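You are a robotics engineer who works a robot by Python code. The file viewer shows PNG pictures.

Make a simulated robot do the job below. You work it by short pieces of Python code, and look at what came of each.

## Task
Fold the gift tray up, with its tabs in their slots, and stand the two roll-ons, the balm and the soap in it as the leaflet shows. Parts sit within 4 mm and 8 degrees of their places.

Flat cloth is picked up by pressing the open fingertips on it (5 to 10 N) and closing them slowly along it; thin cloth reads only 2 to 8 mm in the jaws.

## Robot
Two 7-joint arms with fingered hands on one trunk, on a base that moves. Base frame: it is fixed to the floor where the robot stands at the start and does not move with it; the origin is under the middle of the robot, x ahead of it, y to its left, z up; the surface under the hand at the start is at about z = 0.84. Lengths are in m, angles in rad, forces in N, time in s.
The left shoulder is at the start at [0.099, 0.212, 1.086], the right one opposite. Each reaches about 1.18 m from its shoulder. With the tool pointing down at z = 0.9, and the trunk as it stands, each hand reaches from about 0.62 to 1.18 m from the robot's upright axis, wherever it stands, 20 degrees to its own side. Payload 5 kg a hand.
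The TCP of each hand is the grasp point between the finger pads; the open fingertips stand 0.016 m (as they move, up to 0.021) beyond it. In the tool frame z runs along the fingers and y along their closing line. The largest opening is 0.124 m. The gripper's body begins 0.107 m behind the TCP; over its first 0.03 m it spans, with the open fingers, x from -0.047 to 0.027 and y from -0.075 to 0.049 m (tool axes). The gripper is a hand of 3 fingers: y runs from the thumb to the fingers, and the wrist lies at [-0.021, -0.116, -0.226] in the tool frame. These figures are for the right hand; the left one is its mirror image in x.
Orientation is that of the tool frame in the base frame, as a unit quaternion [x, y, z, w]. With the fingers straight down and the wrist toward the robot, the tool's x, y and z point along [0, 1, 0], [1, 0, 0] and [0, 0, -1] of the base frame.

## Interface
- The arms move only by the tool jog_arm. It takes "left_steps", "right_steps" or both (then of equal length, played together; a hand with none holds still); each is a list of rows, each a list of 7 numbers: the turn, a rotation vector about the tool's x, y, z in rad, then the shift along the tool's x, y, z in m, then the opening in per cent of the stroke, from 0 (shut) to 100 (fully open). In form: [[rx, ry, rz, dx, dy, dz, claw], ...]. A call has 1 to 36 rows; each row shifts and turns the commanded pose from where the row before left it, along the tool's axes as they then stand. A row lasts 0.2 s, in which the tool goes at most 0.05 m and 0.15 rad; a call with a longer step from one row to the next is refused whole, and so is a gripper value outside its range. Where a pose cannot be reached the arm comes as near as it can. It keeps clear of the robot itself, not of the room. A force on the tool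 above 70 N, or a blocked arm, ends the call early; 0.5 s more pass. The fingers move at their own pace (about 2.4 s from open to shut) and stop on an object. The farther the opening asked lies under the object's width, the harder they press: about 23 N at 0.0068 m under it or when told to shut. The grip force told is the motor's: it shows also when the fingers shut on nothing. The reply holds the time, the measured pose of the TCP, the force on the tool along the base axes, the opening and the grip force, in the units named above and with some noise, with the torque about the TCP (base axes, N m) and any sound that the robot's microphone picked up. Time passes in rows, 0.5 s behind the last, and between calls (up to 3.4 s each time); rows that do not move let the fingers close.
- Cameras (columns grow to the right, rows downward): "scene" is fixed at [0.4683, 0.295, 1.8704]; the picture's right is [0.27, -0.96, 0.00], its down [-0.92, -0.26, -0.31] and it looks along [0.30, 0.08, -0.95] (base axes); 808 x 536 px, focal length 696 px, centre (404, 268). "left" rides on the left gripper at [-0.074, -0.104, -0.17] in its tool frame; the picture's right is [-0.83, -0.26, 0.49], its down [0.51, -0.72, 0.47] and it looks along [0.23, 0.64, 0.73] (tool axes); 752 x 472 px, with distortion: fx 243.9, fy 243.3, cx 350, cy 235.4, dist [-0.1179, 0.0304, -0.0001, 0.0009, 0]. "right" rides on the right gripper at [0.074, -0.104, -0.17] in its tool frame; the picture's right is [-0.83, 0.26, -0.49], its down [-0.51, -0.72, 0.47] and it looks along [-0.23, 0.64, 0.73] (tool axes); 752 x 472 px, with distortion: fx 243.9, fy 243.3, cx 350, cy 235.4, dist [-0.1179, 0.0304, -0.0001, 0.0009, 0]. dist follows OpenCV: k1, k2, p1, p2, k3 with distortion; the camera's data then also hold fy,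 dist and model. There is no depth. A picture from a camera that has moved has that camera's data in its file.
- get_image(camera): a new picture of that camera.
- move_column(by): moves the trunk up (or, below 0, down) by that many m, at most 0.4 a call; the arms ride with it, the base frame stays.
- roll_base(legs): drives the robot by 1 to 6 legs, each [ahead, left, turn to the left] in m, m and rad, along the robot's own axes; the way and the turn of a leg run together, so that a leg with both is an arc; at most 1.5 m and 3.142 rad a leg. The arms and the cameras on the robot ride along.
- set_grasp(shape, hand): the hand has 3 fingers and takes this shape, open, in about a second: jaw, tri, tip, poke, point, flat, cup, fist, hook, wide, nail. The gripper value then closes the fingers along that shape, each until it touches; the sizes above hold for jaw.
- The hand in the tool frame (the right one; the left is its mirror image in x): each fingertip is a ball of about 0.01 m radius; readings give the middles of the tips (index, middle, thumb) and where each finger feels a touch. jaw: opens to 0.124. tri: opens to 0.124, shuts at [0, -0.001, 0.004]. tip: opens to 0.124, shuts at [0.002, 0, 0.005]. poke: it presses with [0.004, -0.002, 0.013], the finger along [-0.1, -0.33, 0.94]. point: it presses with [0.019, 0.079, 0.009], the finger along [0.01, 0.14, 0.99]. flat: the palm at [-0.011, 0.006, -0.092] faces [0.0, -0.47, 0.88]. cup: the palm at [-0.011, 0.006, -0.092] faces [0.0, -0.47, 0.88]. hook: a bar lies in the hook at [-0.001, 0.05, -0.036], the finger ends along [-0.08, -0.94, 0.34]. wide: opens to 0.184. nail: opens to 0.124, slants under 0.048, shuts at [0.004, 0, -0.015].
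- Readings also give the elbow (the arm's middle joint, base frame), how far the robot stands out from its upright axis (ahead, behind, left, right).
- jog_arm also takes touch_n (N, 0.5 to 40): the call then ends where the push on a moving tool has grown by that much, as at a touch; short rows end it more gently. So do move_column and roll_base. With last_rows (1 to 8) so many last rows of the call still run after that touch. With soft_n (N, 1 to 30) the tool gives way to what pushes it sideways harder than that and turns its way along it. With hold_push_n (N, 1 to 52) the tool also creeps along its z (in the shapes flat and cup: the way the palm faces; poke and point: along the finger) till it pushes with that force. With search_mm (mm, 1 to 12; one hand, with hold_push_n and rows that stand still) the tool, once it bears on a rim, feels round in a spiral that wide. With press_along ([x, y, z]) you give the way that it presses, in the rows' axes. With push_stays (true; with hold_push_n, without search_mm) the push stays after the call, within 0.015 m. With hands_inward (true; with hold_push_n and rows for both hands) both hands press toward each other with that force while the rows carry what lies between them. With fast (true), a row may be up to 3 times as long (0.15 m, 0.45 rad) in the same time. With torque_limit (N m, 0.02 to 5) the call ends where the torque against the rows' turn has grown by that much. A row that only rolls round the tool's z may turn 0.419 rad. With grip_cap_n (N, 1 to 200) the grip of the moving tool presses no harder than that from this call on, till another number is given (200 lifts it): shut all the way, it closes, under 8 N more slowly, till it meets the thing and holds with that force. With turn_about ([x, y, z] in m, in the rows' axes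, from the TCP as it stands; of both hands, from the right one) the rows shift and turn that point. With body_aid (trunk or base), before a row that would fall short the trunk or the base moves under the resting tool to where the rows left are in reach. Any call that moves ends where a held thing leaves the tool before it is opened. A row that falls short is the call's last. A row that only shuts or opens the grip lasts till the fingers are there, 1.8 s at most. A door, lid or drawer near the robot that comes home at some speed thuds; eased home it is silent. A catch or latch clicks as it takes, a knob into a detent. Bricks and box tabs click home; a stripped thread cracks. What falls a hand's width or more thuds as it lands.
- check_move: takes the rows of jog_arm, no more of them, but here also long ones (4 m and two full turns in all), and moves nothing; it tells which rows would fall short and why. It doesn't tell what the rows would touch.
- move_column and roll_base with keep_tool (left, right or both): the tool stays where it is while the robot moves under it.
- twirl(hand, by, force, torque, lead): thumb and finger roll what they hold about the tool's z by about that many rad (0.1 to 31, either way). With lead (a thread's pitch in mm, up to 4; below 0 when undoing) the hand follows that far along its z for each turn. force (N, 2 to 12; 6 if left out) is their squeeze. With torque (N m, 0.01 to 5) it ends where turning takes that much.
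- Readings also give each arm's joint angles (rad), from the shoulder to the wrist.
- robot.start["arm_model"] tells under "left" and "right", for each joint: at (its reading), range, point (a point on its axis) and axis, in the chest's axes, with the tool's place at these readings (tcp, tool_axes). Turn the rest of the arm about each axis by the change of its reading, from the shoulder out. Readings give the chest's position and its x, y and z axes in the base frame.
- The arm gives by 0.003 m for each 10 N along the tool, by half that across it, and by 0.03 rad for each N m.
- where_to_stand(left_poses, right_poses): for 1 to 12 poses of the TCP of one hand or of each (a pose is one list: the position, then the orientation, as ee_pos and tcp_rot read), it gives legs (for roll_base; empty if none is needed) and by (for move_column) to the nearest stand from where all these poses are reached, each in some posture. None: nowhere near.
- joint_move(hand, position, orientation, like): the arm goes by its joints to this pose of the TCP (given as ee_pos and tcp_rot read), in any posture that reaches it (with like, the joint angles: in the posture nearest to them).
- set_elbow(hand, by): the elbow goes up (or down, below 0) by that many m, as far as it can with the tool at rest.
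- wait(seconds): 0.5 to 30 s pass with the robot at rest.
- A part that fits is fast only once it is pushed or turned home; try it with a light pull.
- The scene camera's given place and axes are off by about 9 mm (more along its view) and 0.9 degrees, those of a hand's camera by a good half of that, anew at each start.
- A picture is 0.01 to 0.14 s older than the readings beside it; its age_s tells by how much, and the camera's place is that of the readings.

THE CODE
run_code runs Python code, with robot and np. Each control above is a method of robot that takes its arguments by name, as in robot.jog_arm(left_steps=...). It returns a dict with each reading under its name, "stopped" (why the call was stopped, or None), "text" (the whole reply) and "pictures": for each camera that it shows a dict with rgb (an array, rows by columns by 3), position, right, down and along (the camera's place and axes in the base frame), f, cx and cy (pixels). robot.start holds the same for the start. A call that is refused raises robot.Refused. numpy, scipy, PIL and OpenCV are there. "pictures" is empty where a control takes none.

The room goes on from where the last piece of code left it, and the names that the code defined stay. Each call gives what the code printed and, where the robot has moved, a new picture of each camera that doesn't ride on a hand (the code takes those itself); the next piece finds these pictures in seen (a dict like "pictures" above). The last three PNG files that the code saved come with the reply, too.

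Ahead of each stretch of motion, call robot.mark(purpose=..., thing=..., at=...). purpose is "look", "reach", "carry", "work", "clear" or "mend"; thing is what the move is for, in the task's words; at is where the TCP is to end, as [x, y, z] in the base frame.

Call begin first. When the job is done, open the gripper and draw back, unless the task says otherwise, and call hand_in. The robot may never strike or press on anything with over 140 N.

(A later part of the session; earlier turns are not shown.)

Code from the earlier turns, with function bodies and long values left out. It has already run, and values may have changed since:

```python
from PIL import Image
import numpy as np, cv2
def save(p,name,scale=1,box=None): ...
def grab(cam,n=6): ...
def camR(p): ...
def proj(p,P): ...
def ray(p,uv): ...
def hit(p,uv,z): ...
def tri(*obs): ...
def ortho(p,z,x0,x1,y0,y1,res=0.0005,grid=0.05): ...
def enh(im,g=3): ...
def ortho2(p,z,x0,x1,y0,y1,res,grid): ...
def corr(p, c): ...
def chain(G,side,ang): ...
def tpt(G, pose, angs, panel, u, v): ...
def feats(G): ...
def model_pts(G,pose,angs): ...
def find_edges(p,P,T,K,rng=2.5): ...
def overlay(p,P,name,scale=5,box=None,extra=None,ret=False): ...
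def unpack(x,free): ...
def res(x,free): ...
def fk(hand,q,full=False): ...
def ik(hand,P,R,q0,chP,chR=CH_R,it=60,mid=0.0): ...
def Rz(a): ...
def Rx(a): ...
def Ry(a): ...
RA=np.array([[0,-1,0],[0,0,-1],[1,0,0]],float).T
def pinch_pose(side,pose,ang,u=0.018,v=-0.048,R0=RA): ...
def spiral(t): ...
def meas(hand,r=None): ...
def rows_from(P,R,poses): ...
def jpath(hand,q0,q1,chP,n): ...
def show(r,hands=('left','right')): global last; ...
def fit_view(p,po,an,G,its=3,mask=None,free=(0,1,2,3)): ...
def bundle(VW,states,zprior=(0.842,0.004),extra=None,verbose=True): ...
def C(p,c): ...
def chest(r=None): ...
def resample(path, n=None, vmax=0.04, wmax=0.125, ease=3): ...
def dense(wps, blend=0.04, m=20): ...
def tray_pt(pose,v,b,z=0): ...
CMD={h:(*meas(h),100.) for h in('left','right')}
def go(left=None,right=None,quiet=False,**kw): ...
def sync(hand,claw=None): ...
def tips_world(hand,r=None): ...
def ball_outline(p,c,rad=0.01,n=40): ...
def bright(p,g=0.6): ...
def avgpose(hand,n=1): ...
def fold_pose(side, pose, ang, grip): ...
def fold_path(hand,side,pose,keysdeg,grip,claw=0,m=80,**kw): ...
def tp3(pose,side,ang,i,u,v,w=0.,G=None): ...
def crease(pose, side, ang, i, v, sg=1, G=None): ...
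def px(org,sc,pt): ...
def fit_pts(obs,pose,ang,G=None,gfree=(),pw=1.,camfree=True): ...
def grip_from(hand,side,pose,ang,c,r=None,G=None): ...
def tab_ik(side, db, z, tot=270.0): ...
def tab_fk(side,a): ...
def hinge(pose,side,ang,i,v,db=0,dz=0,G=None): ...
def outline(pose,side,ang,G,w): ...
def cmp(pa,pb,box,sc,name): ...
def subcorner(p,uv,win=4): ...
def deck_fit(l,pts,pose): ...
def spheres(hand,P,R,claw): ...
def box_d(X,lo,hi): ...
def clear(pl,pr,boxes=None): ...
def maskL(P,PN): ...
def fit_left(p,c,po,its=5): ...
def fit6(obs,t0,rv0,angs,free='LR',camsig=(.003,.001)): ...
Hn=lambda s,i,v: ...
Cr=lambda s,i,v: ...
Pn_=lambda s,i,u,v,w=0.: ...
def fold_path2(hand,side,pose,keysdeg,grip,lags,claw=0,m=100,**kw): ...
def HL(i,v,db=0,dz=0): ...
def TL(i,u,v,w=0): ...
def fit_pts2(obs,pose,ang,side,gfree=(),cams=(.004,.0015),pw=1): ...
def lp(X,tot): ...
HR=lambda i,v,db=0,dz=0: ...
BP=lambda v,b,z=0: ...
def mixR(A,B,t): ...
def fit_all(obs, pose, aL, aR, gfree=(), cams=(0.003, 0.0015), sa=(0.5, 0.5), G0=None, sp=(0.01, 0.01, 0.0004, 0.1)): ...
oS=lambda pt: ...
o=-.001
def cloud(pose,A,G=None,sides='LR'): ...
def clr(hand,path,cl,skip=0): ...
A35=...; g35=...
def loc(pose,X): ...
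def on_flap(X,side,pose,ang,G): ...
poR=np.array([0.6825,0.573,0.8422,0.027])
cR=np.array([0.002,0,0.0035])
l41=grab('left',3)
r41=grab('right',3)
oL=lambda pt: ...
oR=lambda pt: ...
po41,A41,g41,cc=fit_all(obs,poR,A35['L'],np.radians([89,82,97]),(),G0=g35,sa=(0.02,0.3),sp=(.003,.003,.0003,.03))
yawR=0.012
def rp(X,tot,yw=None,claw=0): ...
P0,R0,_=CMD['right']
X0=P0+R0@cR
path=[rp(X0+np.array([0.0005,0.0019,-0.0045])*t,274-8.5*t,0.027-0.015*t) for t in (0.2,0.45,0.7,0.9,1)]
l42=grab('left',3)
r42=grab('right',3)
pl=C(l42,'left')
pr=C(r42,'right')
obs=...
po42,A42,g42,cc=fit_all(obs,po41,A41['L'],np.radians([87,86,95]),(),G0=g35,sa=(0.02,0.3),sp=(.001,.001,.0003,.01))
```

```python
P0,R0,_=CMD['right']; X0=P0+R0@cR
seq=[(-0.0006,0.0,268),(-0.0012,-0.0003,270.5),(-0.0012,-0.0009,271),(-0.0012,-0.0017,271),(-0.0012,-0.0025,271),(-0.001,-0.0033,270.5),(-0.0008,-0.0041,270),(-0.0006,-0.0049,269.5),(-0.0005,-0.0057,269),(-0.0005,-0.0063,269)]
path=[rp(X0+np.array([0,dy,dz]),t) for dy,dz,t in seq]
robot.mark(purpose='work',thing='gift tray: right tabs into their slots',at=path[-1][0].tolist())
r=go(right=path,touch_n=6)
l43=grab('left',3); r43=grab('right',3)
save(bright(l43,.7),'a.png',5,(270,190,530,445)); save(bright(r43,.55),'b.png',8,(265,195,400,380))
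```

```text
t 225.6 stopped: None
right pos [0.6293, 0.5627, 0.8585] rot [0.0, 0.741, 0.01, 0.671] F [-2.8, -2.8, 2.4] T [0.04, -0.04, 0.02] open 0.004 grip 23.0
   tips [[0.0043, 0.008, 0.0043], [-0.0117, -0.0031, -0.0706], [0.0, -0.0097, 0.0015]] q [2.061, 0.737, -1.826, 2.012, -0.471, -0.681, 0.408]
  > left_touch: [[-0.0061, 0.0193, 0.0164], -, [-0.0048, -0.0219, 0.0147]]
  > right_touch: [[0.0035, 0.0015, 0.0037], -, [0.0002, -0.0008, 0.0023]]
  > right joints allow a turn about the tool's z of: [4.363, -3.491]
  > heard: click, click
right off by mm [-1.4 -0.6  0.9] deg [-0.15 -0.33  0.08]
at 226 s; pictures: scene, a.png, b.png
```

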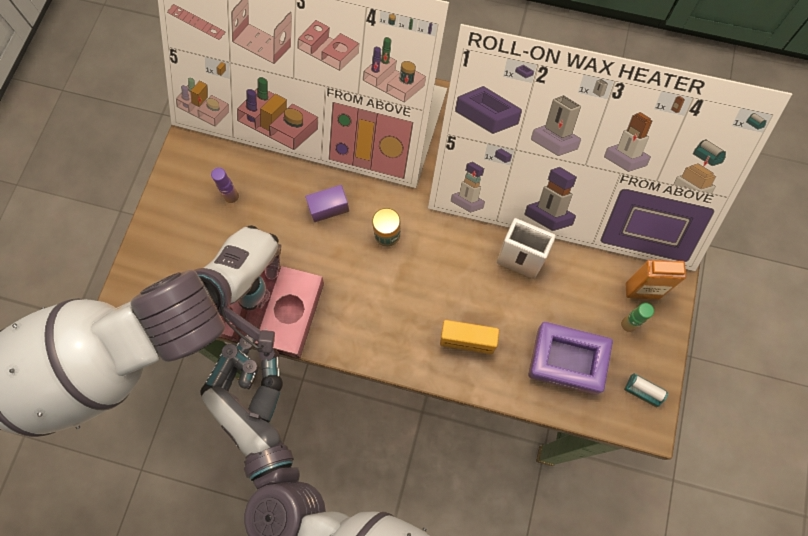

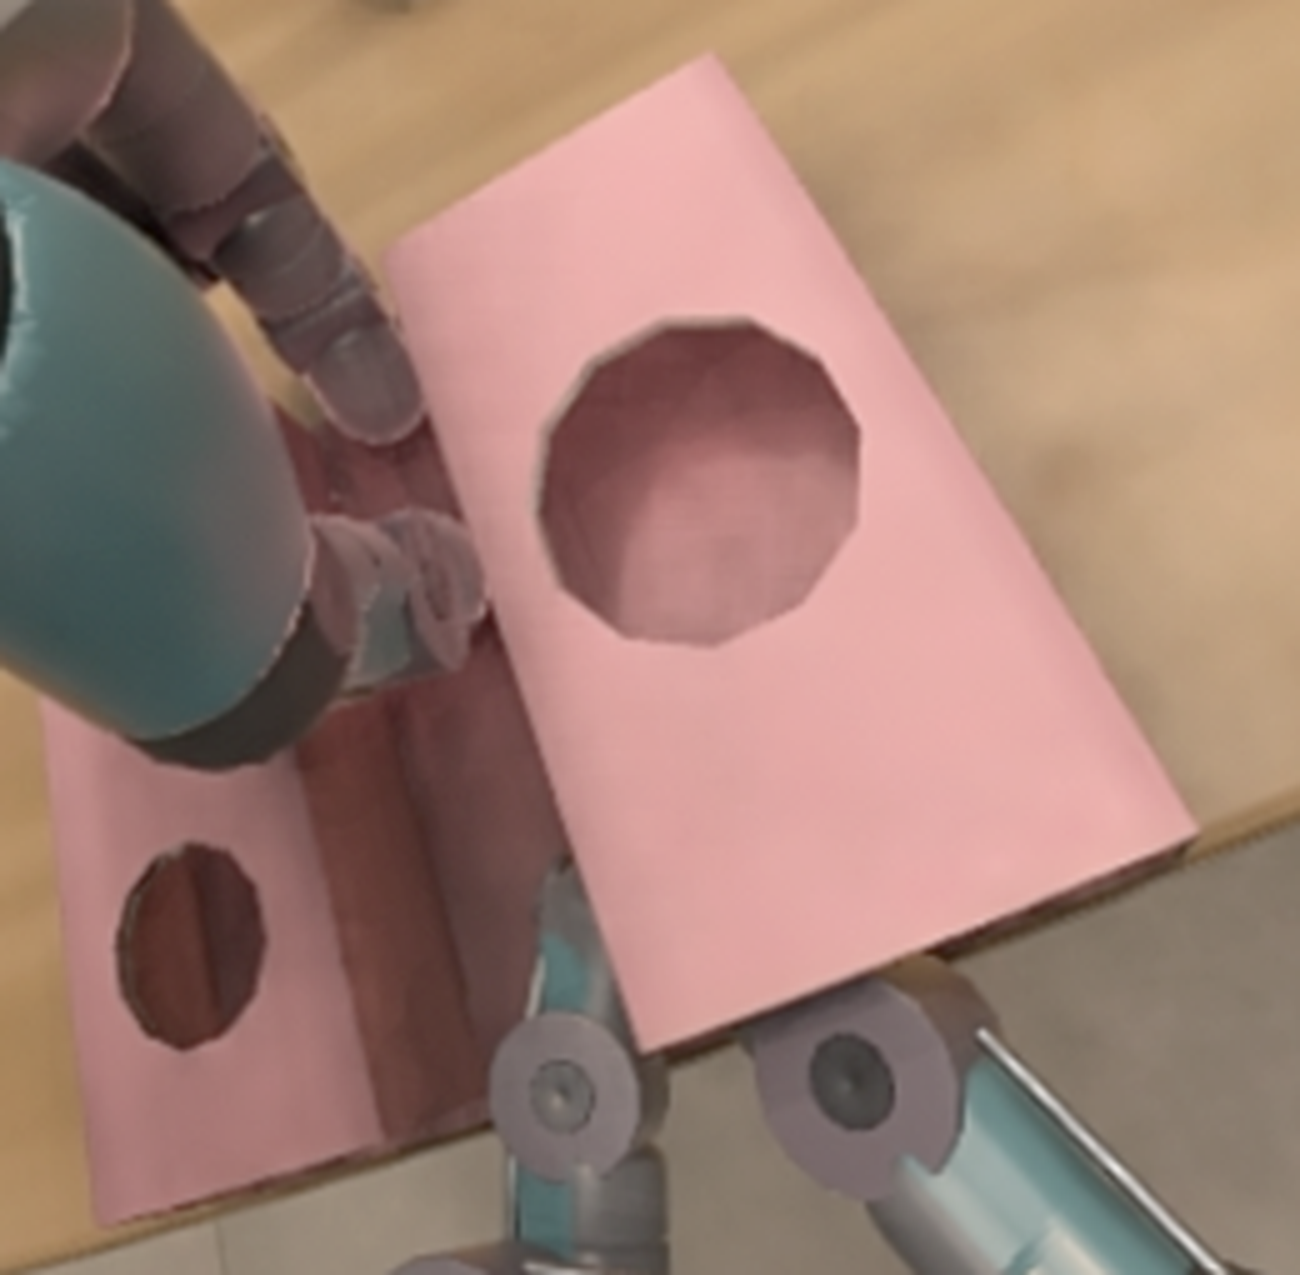

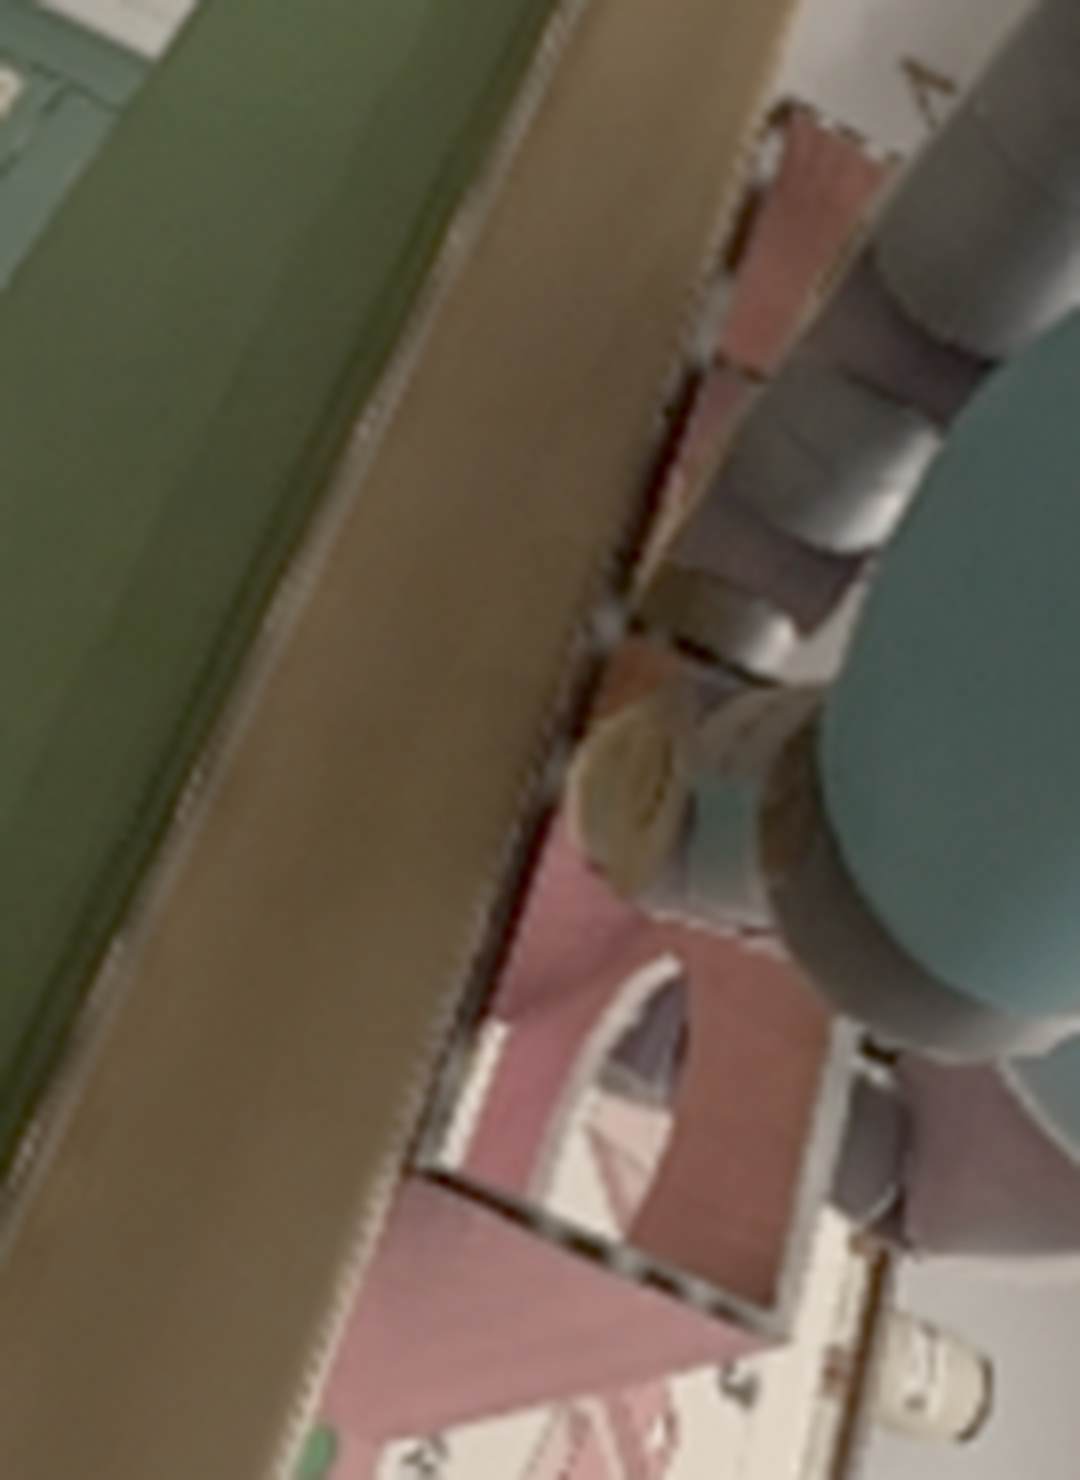

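```python
pl=C(l43,'left'); pr=C(r43,'right')
obs=[(pl,oL(a),b) for a,b in [((98,1229),('L',1,0,-.06,o)),((190,946),('L',1,'cL',-.03,o)),((383,1143),('L',1,'dL',-.06,o)),
  ((711,51),('R',1,0,.06,o)),((382,256),('R',1,'dR',.06,o)),((1198,833),('R',1,0,-.06,o)),((643,1054),('R',1,'dR',-.06,o))]]
obs+=[(pr,oR(a),b) for a,b in [((787,107),('L',0,0,-.06,0)),((716,366),('L',2,'fL',-.057,0)),((423,1167),('R',0,0,-.06,0)),((783,1332),('R',1,0,-.06,0)),((630,622),('R',2,'fR',-.057,0))]]
po43,A43,g43,cc=fit_all(obs,po42,A41['L'],np.radians([89,89,90]),(),G0=g35,sa=(0.02,0.3),sp=(.001,.001,.0003,.01))
print(grip_from('right','R',po43,A43['R'],cR,G=g43))
s43=grab('scene',8)
save(s43,'a.png',8,(190,150,420,260)); save(s43,'b.png',6,(425,210,700,420))
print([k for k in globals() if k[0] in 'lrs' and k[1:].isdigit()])
```

```text
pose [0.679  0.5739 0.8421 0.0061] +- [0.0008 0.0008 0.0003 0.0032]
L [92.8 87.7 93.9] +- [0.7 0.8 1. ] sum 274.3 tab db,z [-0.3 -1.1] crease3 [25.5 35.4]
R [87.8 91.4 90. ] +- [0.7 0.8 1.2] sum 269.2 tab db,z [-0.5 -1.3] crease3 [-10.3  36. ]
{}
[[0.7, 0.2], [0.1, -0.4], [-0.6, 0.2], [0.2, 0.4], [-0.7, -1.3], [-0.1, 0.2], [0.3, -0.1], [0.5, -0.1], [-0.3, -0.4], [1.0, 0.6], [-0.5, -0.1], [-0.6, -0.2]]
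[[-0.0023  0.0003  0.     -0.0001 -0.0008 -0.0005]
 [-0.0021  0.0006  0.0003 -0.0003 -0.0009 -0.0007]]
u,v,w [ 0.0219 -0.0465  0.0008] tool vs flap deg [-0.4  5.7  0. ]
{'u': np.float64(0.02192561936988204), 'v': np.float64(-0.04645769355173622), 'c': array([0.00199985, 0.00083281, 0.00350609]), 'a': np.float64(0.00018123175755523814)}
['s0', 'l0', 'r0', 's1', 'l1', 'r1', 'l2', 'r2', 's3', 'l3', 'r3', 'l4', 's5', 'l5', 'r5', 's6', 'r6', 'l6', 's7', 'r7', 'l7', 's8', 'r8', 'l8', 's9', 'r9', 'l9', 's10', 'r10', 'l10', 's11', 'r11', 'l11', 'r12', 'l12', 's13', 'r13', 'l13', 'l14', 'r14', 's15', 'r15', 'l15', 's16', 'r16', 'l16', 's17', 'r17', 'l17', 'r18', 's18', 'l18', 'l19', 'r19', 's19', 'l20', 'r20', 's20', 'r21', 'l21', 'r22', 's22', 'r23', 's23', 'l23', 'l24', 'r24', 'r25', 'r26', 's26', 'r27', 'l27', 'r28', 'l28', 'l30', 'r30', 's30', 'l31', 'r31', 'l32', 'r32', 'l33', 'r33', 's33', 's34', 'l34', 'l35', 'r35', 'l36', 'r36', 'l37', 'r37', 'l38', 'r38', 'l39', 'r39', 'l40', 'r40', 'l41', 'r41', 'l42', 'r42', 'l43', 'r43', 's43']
at 226 s; pictures: a.png, b.png
```

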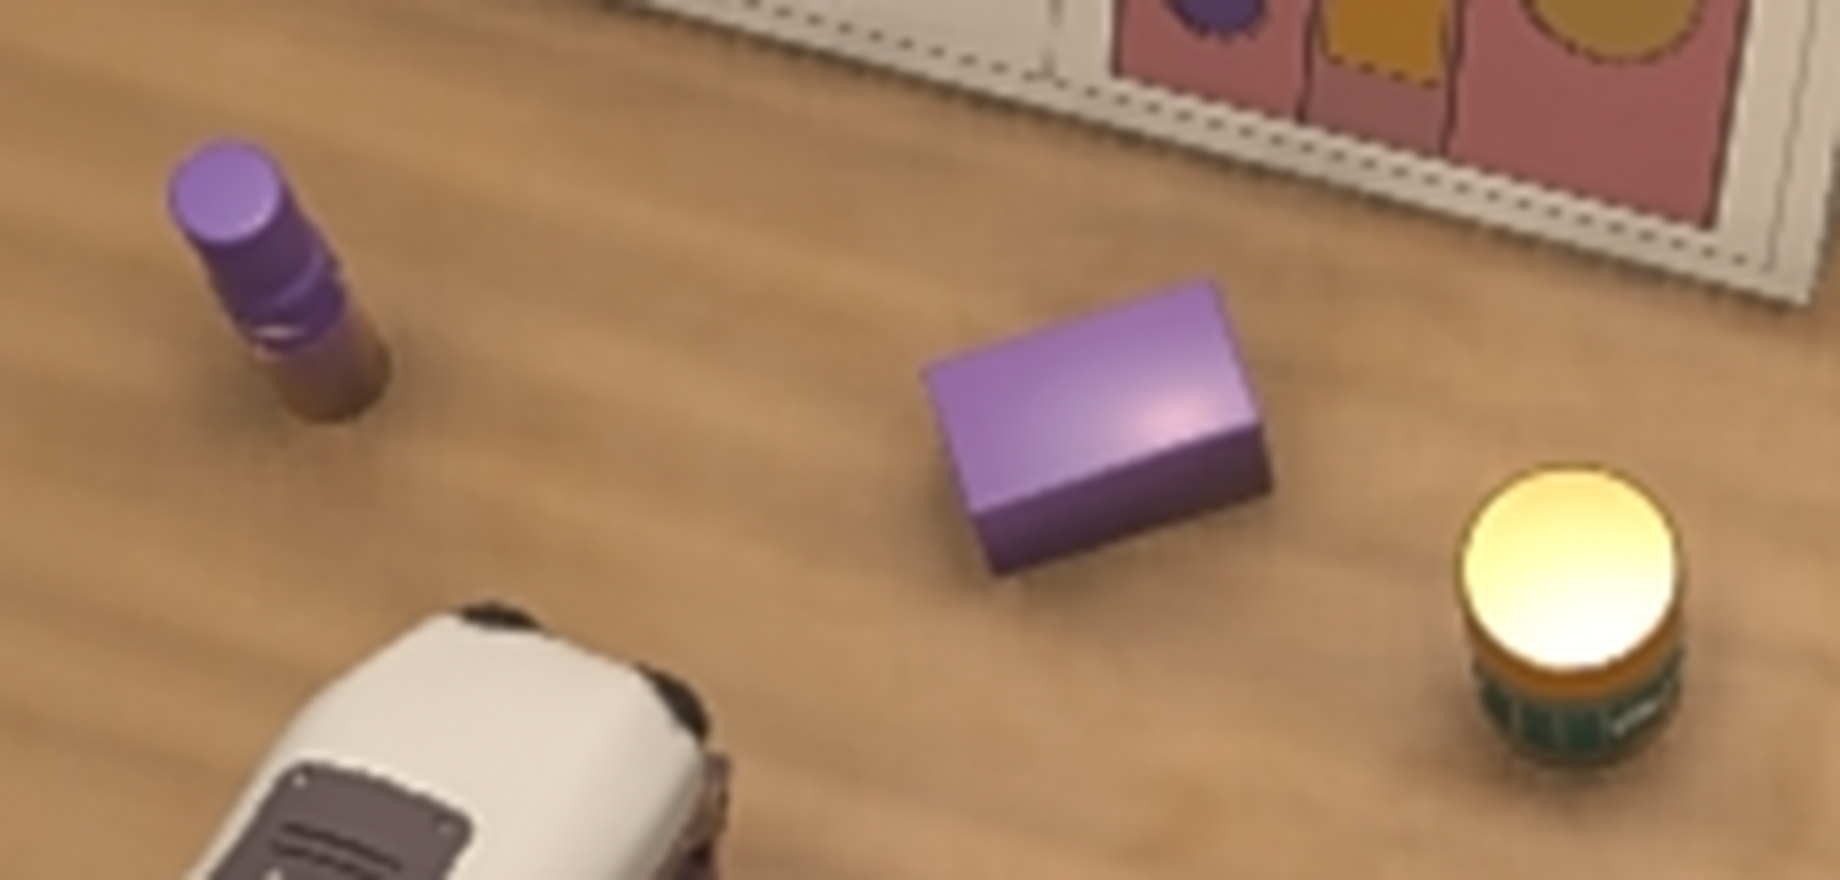

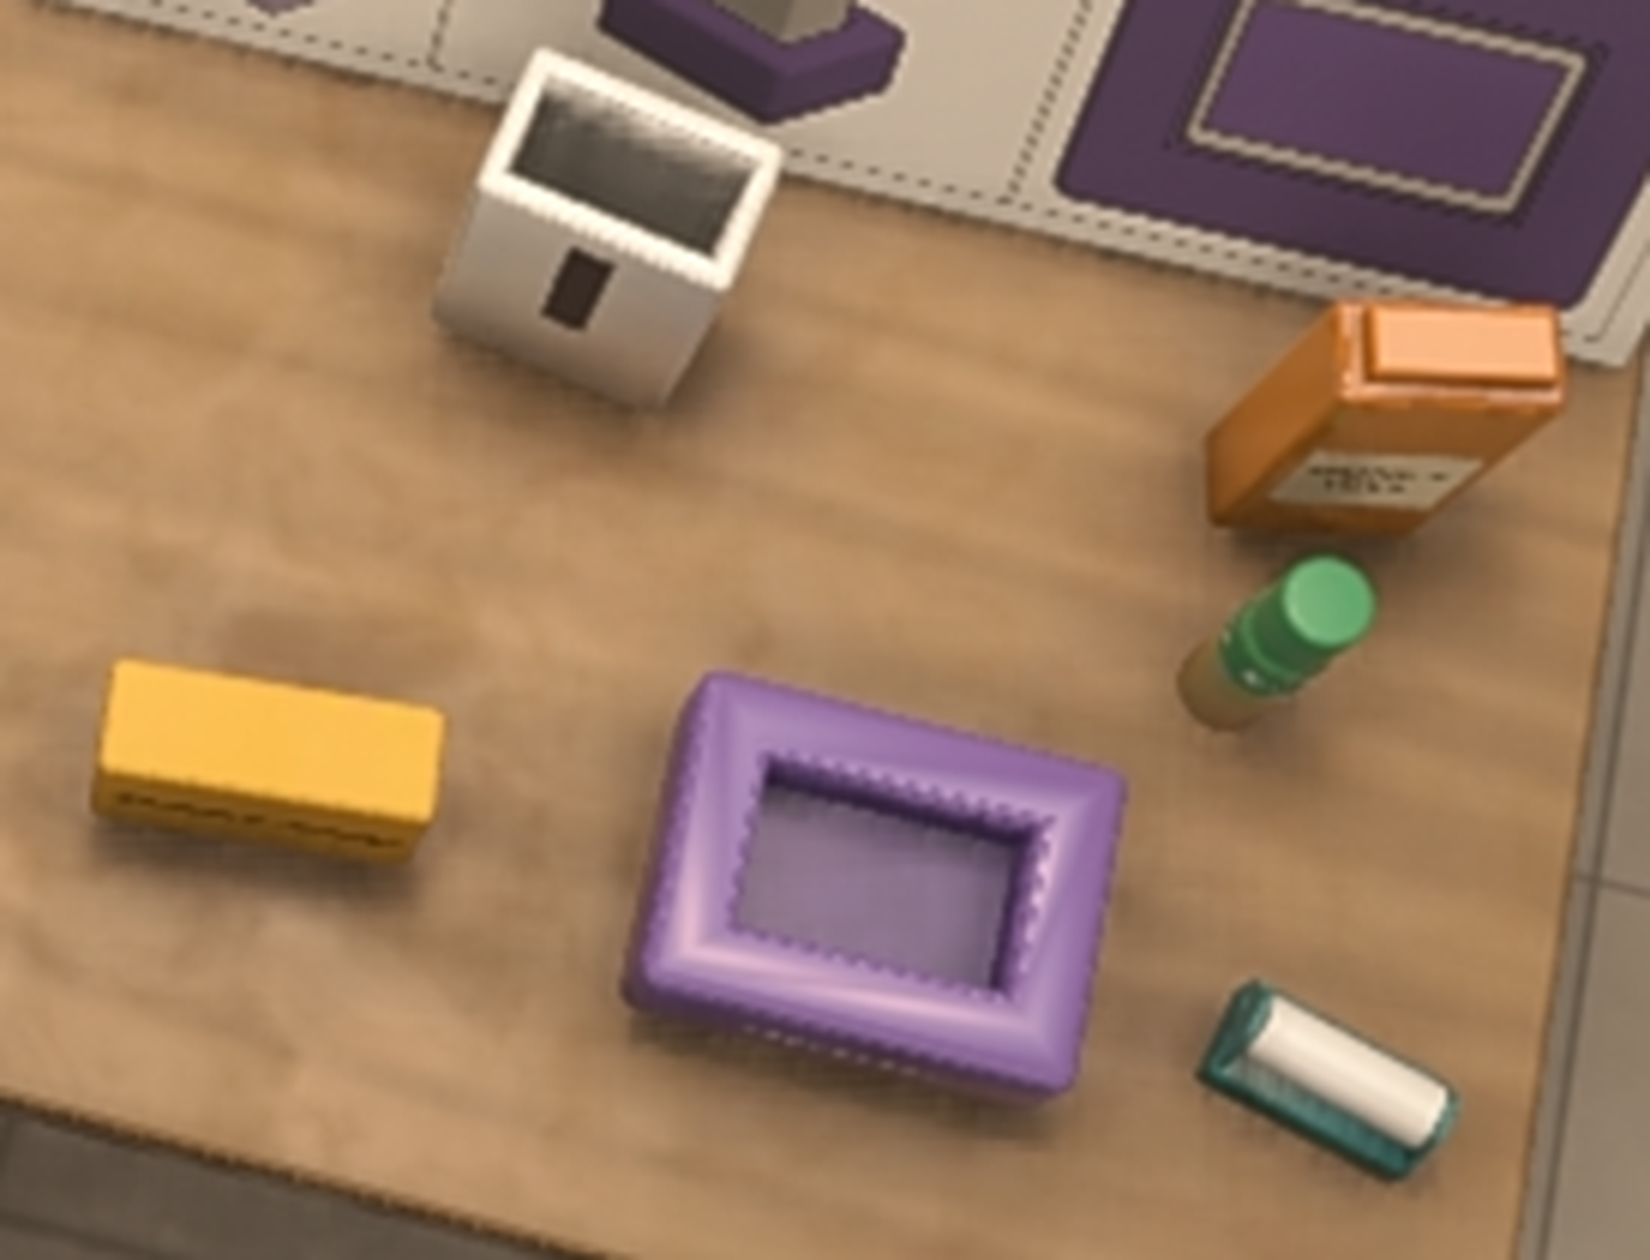

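```python
sc=C(s43,'scene')
items={'balm':(0.845,0.43,0.866),'purple':(0.84,0.685,0.885),'green':(0.797,0.04,0.885),'soap':(0.708,0.268,0.863)}
allp={k:globals()[k] for k in globals() if k[0] in 'lr' and k[1:].isdigit() and isinstance(globals()[k],dict) and 'rgb' in globals()[k]}
for it,X in items.items():
    out=[]
    for k,p in allp.items():
        c=C(p,'left' if k[0]=='l' else 'right'); d=np.array(X)-c['position']; uv=proj(c,np.array(X))
        if d@c['along']>0.3*np.linalg.norm(d) and 20<uv[0]<730 and 20<uv[1]<450: out.append((round(float(np.linalg.norm(d)),2),k,uv.round().astype(int).tolist(),np.round(c['position'],2).tolist()))
    print(it); [print('  ',o_) for o_ in sorted(out)[:14]]
```

```text
balm
   (0.29, 'l36', [433, 107], [0.61, 0.51, 1.03])
   (0.29, 'l37', [433, 106], [0.61, 0.51, 1.03])
   (0.29, 'l38', [433, 106], [0.61, 0.51, 1.03])
   (0.29, 'l39', [433, 106], [0.61, 0.51, 1.03])
   (0.29, 'l40', [433, 106], [0.61, 0.51, 1.03])
   (0.29, 'l41', [433, 106], [0.61, 0.51, 1.03])
   (0.29, 'l42', [433, 106], [0.61, 0.51, 1.03])
   (0.29, 'l43', [433, 106], [0.61, 0.51, 1.03])
   (0.3, 'l4', [432, 104], [0.62, 0.53, 1.03])
   (0.3, 'r19', [435, 212], [0.62, 0.47, 1.06])
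   (0.31, 'l2', [449, 145], [0.64, 0.53, 1.07])
   (0.32, 'l13', [424, 84], [0.58, 0.53, 1.03])
   (0.32, 'l35', [441, 138], [0.61, 0.51, 1.07])
   (0.32, 'l5', [424, 84], [0.58, 0.52, 1.03])
purple
   (0.27, 'r21', [298, 136], [0.63, 0.67, 1.04])
   (0.31, 'l2', [270, 266], [0.64, 0.53, 1.07])
   (0.31, 'l4', [244, 230], [0.62, 0.53, 1.03])
   (0.31, 'r22', [331, 115], [0.57, 0.66, 1.04])
   (0.32, 'l36', [242, 225], [0.61, 0.51, 1.03])
   (0.32, 'l37', [242, 223], [0.61, 0.51, 1.03])
   (0.32, 'l38', [242, 223], [0.61, 0.51, 1.03])
   (0.32, 'l39', [242, 223], [0.61, 0.51, 1.03])
   (0.32, 'l40', [242, 223], [0.61, 0.51, 1.03])
   (0.32, 'l41', [242, 223], [0.61, 0.51, 1.03])
   (0.32, 'l42', [242, 223], [0.61, 0.51, 1.03])
   (0.32, 'l43', [242, 223], [0.61, 0.51, 1.03])
   (0.32, 'r23', [318, 108], [0.56, 0.66, 1.03])
   (0.32, 'r24', [317, 110], [0.56, 0.66, 1.03])
green
   (0.45, 'r6', [33, 231], [0.42, 0.29, 0.95])
   (0.45, 'r7', [32, 231], [0.42, 0.29, 0.95])
   (0.46, 'r0', [322, 270], [0.57, 0.14, 1.27])
   (0.51, 'r2', [58, 256], [0.36, 0.29, 0.95])
   (0.51, 'r3', [59, 256], [0.36, 0.29, 0.95])
   (0.51, 'r5', [59, 256], [0.36, 0.29, 0.95])
   (0.62, 'r18', [564, 293], [0.57, 0.6, 1.05])
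   (0.62, 'r33', [456, 341], [0.42, 0.51, 1.03])
   (0.62, 'r8', [380, 205], [0.42, 0.52, 0.97])
   (0.63, 'r16', [581, 346], [0.55, 0.59, 1.07])
   (0.63, 'r17', [592, 345], [0.55, 0.59, 1.05])
   (0.64, 'r15', [572, 347], [0.55, 0.6, 1.08])
   (0.66, 'r38', [499, 350], [0.46, 0.61, 0.87])
   (0.66, 'r39', [498, 351], [0.46, 0.61, 0.87])
soap
   (0.3, 'r19', [666, 347], [0.62, 0.47, 1.06])
   (0.3, 'r20', [549, 345], [0.61, 0.41, 1.11])
   (0.3, 'r6', [226, 288], [0.42, 0.29, 0.95])
   (0.3, 'r7', [225, 288], [0.42, 0.29, 0.95])
   (0.36, 'r2', [220, 305], [0.36, 0.29, 0.95])
   (0.36, 'r3', [220, 304], [0.36, 0.29, 0.95])
   (0.36, 'r5', [220, 304], [0.36, 0.29, 0.95])
   (0.4, 'r18', [495, 312], [0.57, 0.6, 1.05])
   (0.4, 'r8', [377, 260], [0.42, 0.52, 0.97])
   (0.41, 'r17', [512, 347], [0.55, 0.59, 1.05])
   (0.41, 'r33', [388, 361], [0.42, 0.51, 1.03])
   (0.42, 'r15', [491, 351], [0.55, 0.6, 1.08])
   (0.42, 'r16', [499, 350], [0.55, 0.59, 1.07])
   (0.42, 'r38', [472, 366], [0.46, 0.61, 0.87])
at 226 s; pictures: none, as the robot has not moved
```

```python
def PC(k): return C(globals()[k],{'l':'left','r':'right','s':'scene'}[k[0]])
def sheet(lst,name,half=35,sc=7,fn=None):
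    ims=[];orgs=[]
    for k,X in lst:
        p=PC(k); uv=proj(p,np.array(X)); x0=int(np.clip(uv[0]-half,0,p['rgb'].shape[1]-2*half)); y0=int(np.clip(uv[1]-half,0,p['rgb'].shape[0]-2*half))
        box=(x0,y0,x0+2*half,y0+2*half)
        im=overlay(bright(p,.8),fn if fn is not None else np.zeros((1,3)),None,sc,box,ret=True); cv2.putText(im,k,(5,20),0,.7,(255,255,0),2); ims.append(im); orgs.append((k,(x0,y0)))
    while len(ims)%3: ims.append(np.zeros_like(ims[0]))
    Image.fromarray(np.vstack([np.hstack(ims[i:i+3]) for i in range(0,len(ims),3)])).save(name); return orgs
def cyl(x,y,rs,z0=0.841,n=24):
    t=np.linspace(0,2*np.pi,n,endpoint=False)
    return np.vstack([np.c_[x+r*np.cos(t),y+r*np.sin(t),np.full(n,z0+h)] for r,h in rs])
oS2=lambda pt:px((190,150),8,pt); oS3=lambda pt:px((425,210),6,pt)
for nm,uv,h in(('balm',oS2((1570,568)),.052),('purple',oS2((226,193)),.09),('purple bottom',oS2((330,365)),0),('green',oS3((1329,601)),.09),('green b',oS3((1225,685)),0)): print(nm,hit(sc,uv,.841+h).round(4))
xb=hit(sc,oS2((1570,568)),.893); xp=hit(sc,oS2((226,193)),.931); xg=hit(sc,oS3((1329,601)),.931)
print(sheet([(k,items['balm']) for k in('s43','l43','r19','l35','r33','r6')],'a.png',45,5,cyl(xb[0],xb[1],[(.0205,0),(.0205,.052)])))
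print(sheet([(k,items['purple']) for k in('s43','r30','r21','r33','r35','r40')],'b.png',45,5,cyl(xp[0],xp[1],[(.011,0),(.0105,.09)])))
print(sheet([(k,items['green']) for k in('s43','r6','r0','r2','r33','r8')],'c.png',45,5,cyl(xg[0],xg[1],[(.011,0),(.0105,.09)])))
```

```text
balm [0.8428 0.4305 0.893 ]
purple [0.8354 0.684  0.931 ]
purple bottom [0.8404 0.6887 0.841 ]
green [0.7942 0.0446 0.931 ]
green b [0.7973 0.042  0.841 ]
[('s43', (342, 180)), ('l43', (387, 60)), ('r19', (390, 167)), ('l35', (396, 93)), ('r33', (235, 252)), ('r6', (260, 314))]
[('s43', (180, 139)), ('r30', (271, 63)), ('r21', (252, 90)), ('r33', (82, 195)), ('r35', (105, 318)), ('r40', (94, 320))]
[('s43', (594, 271)), ('r6', (0, 185)), ('r0', (277, 225)), ('r2', (12, 210)), ('r33', (410, 296)), ('r8', (334, 160))]
at 226 s; pictures: a.png, b.png, c.png
```

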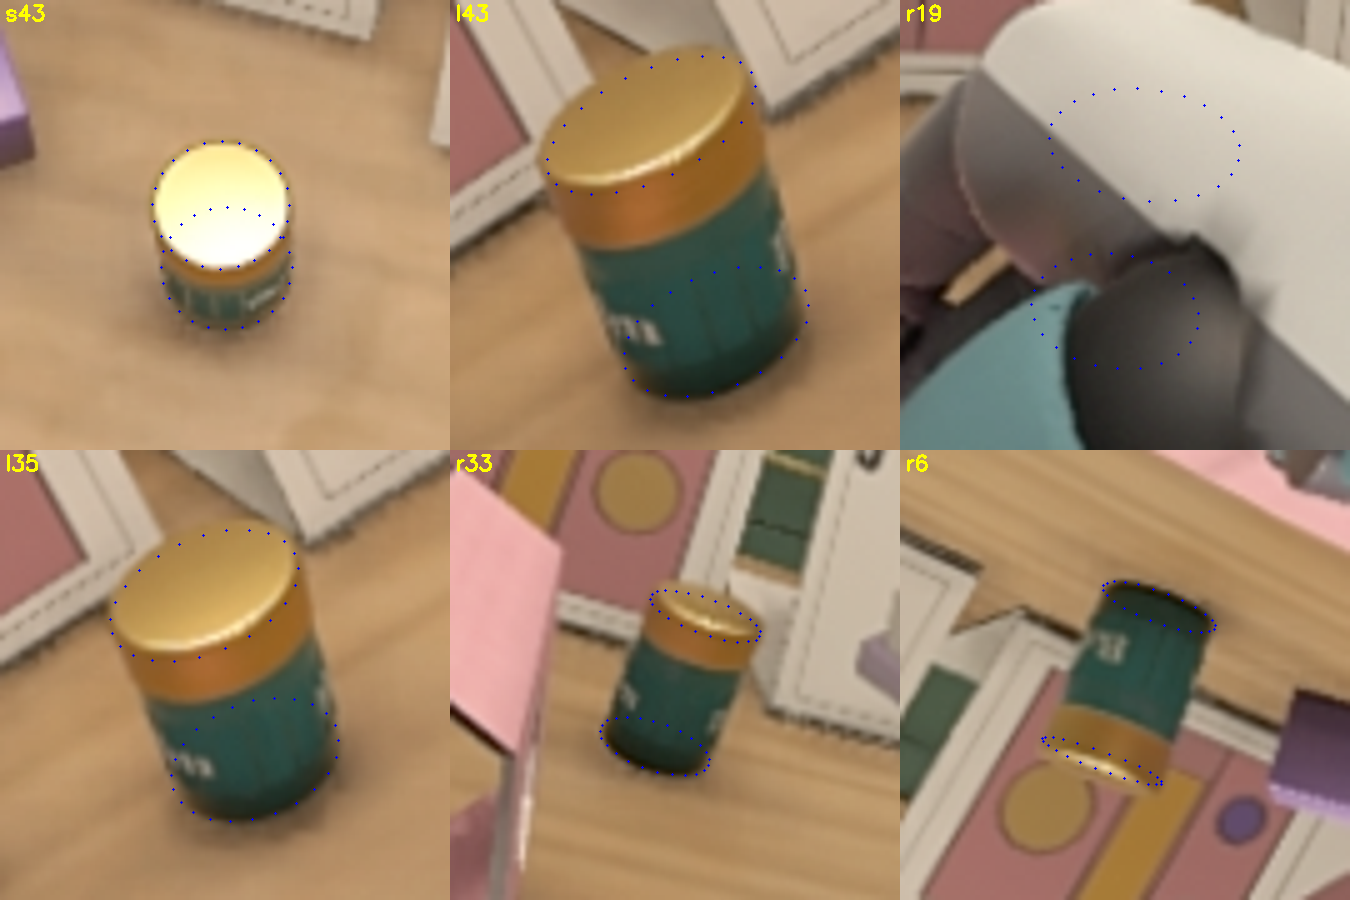

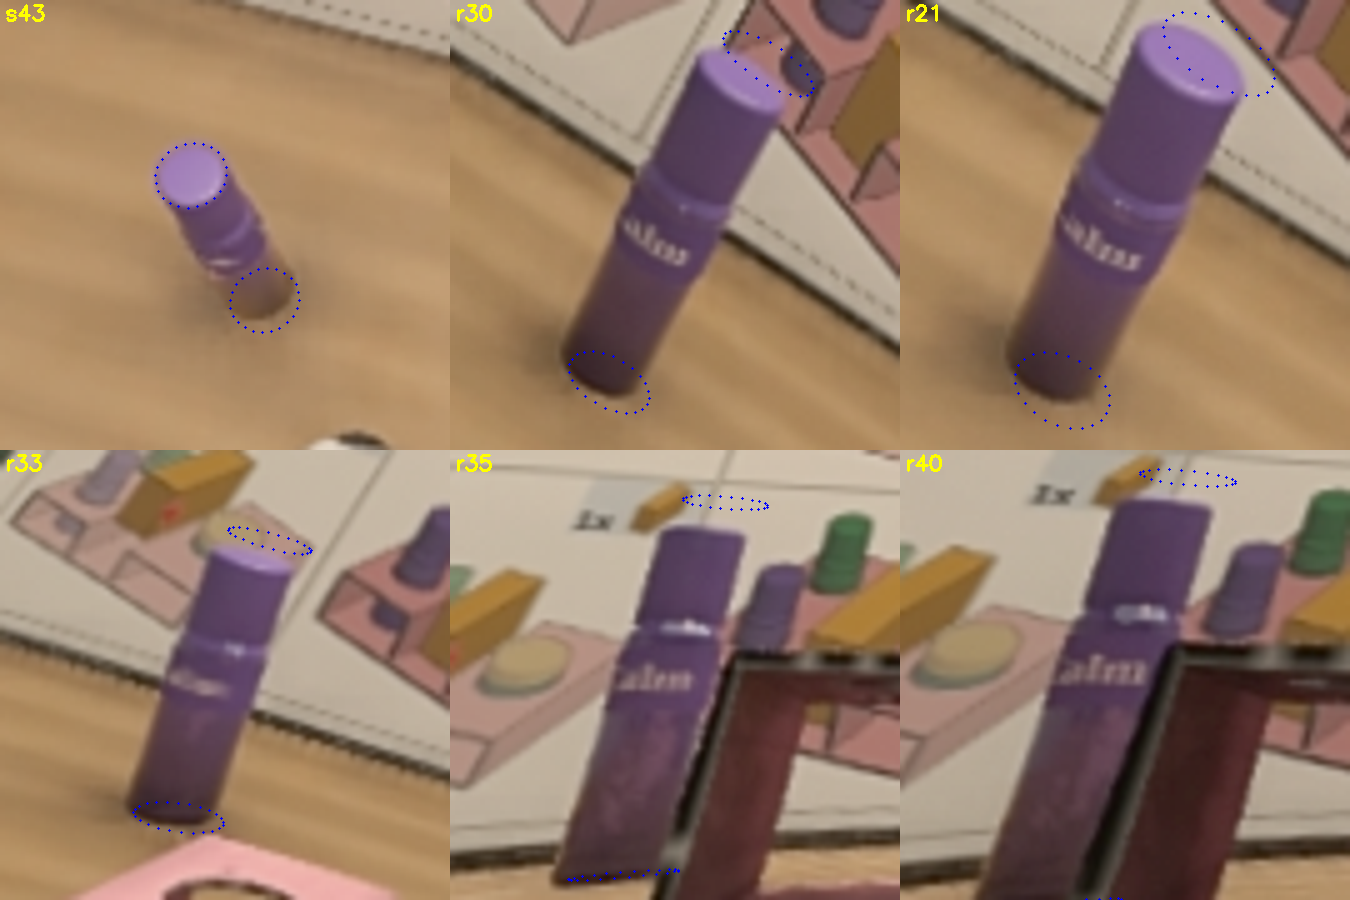

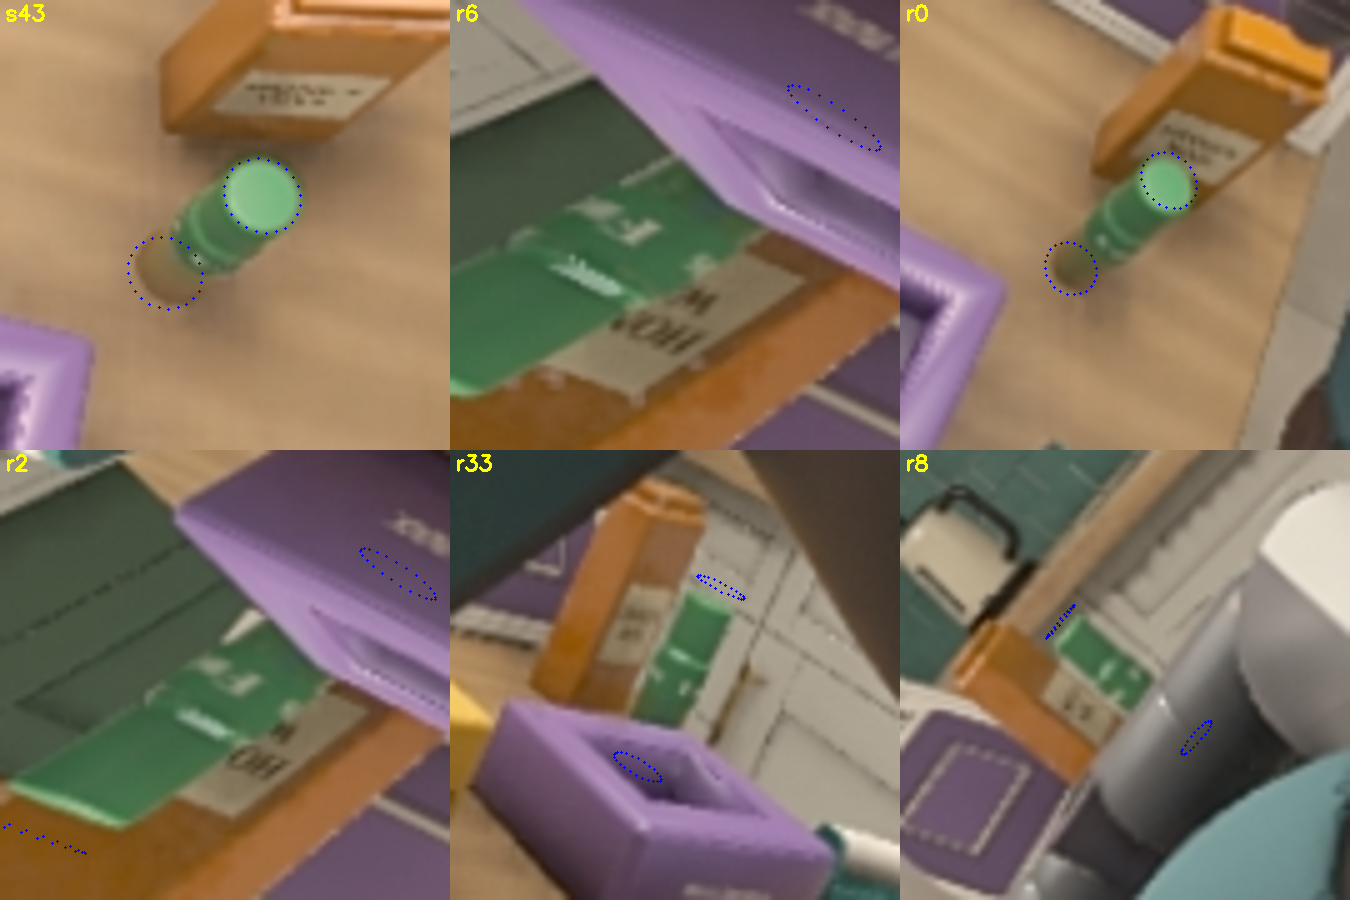

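```python
def T(lst): 
    X,res=tri(*[(PC(k),px(o_,5,pt)) for k,o_,pt in lst]); print(X.round(4),[r_.tolist() for r_ in res]); return X
Xp=T([('s43',(180,139),(191,175)),('r30',(271,63),(291,78)),('r21',(252,90),(290,62)),('r33',(82,195),(250,110)),('r35',(105,318),(253,81))])
Xg=T([('s43',(594,271),(262,196)),('r0',(277,225),(267,184)),('r2',(12,210),(66,358)),('r33',(410,296),(262,150))])
Xb=T([('s43',(342,180),(222,205)),('l43',(387,60),(198,116)),('l35',(396,93),(204,137)),('r33',(235,252),(258,158)),('r6',(260,314),(200,322))])
print(sheet([(k,items['purple']) for k in('s43','r30','r21','r33','r35','r40')],'b.png',45,5,cyl(Xp[0],Xp[1],[(.0107,0.001),(.0107,.054),(.0098,.058),(.0098,Xp[2]-.841)])))
print(sheet([(k,items['balm']) for k in('s43','l43','r40','l35','r33','r6')],'c.png',45,5,cyl(Xb[0],Xb[1],[(.020,0),(.021,0.040),(.021,Xb[2]-.841)])))
cs=np.array([hit(sc,oS3(q),.841+.048) for q in[(113,657),(447,708),(432,824),(97,770)]]); print(cs.round(4))
Bx=np.vstack([cs,cs*[1,1,0]+[0,0,.841]])
print(sheet([(k,items['soap']) for k in('s43','r6','r2','r33','r35','r20')],'a.png',56,4,Bx))
```

```text
[0.8387 0.6882 0.9235] [[-0.6, -0.3], [-0.2, 0.2], [-0.4, 1.1], [0.7, -0.4], [0.1, 0.1]]
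[0.797  0.0431 0.9238] [[-0.2, -0.3], [-0.1, 0.1], [-0.3, -0.2], [0.0, -0.1]]
[0.8414 0.4305 0.8959] [[-0.5, 0.1], [-0.2, -0.6], [-0.5, -0.1], [0.3, 0.3], [-0.0, -0.3]]
[('s43', (180, 139)), ('r30', (271, 63)), ('r21', (252, 90)), ('r33', (82, 195)), ('r35', (105, 318)), ('r40', (94, 320))]
[('s43', (342, 180)), ('l43', (387, 60)), ('r40', (287, 333)), ('l35', (396, 93)), ('r33', (235, 252)), ('r6', (260, 314))]
[[0.7196 0.3104 0.889 ]
 [0.7282 0.2308 0.889 ]
 [0.7    0.228  0.889 ]
 [0.692  0.3073 0.889 ]]
[('s43', (412, 282)), ('r6', (169, 231)), ('r2', (163, 248)), ('r33', (332, 305)), ('r35', (395, 308)), ('r20', (493, 288))]
at 226 s; pictures: b.png, c.png, a.png
```

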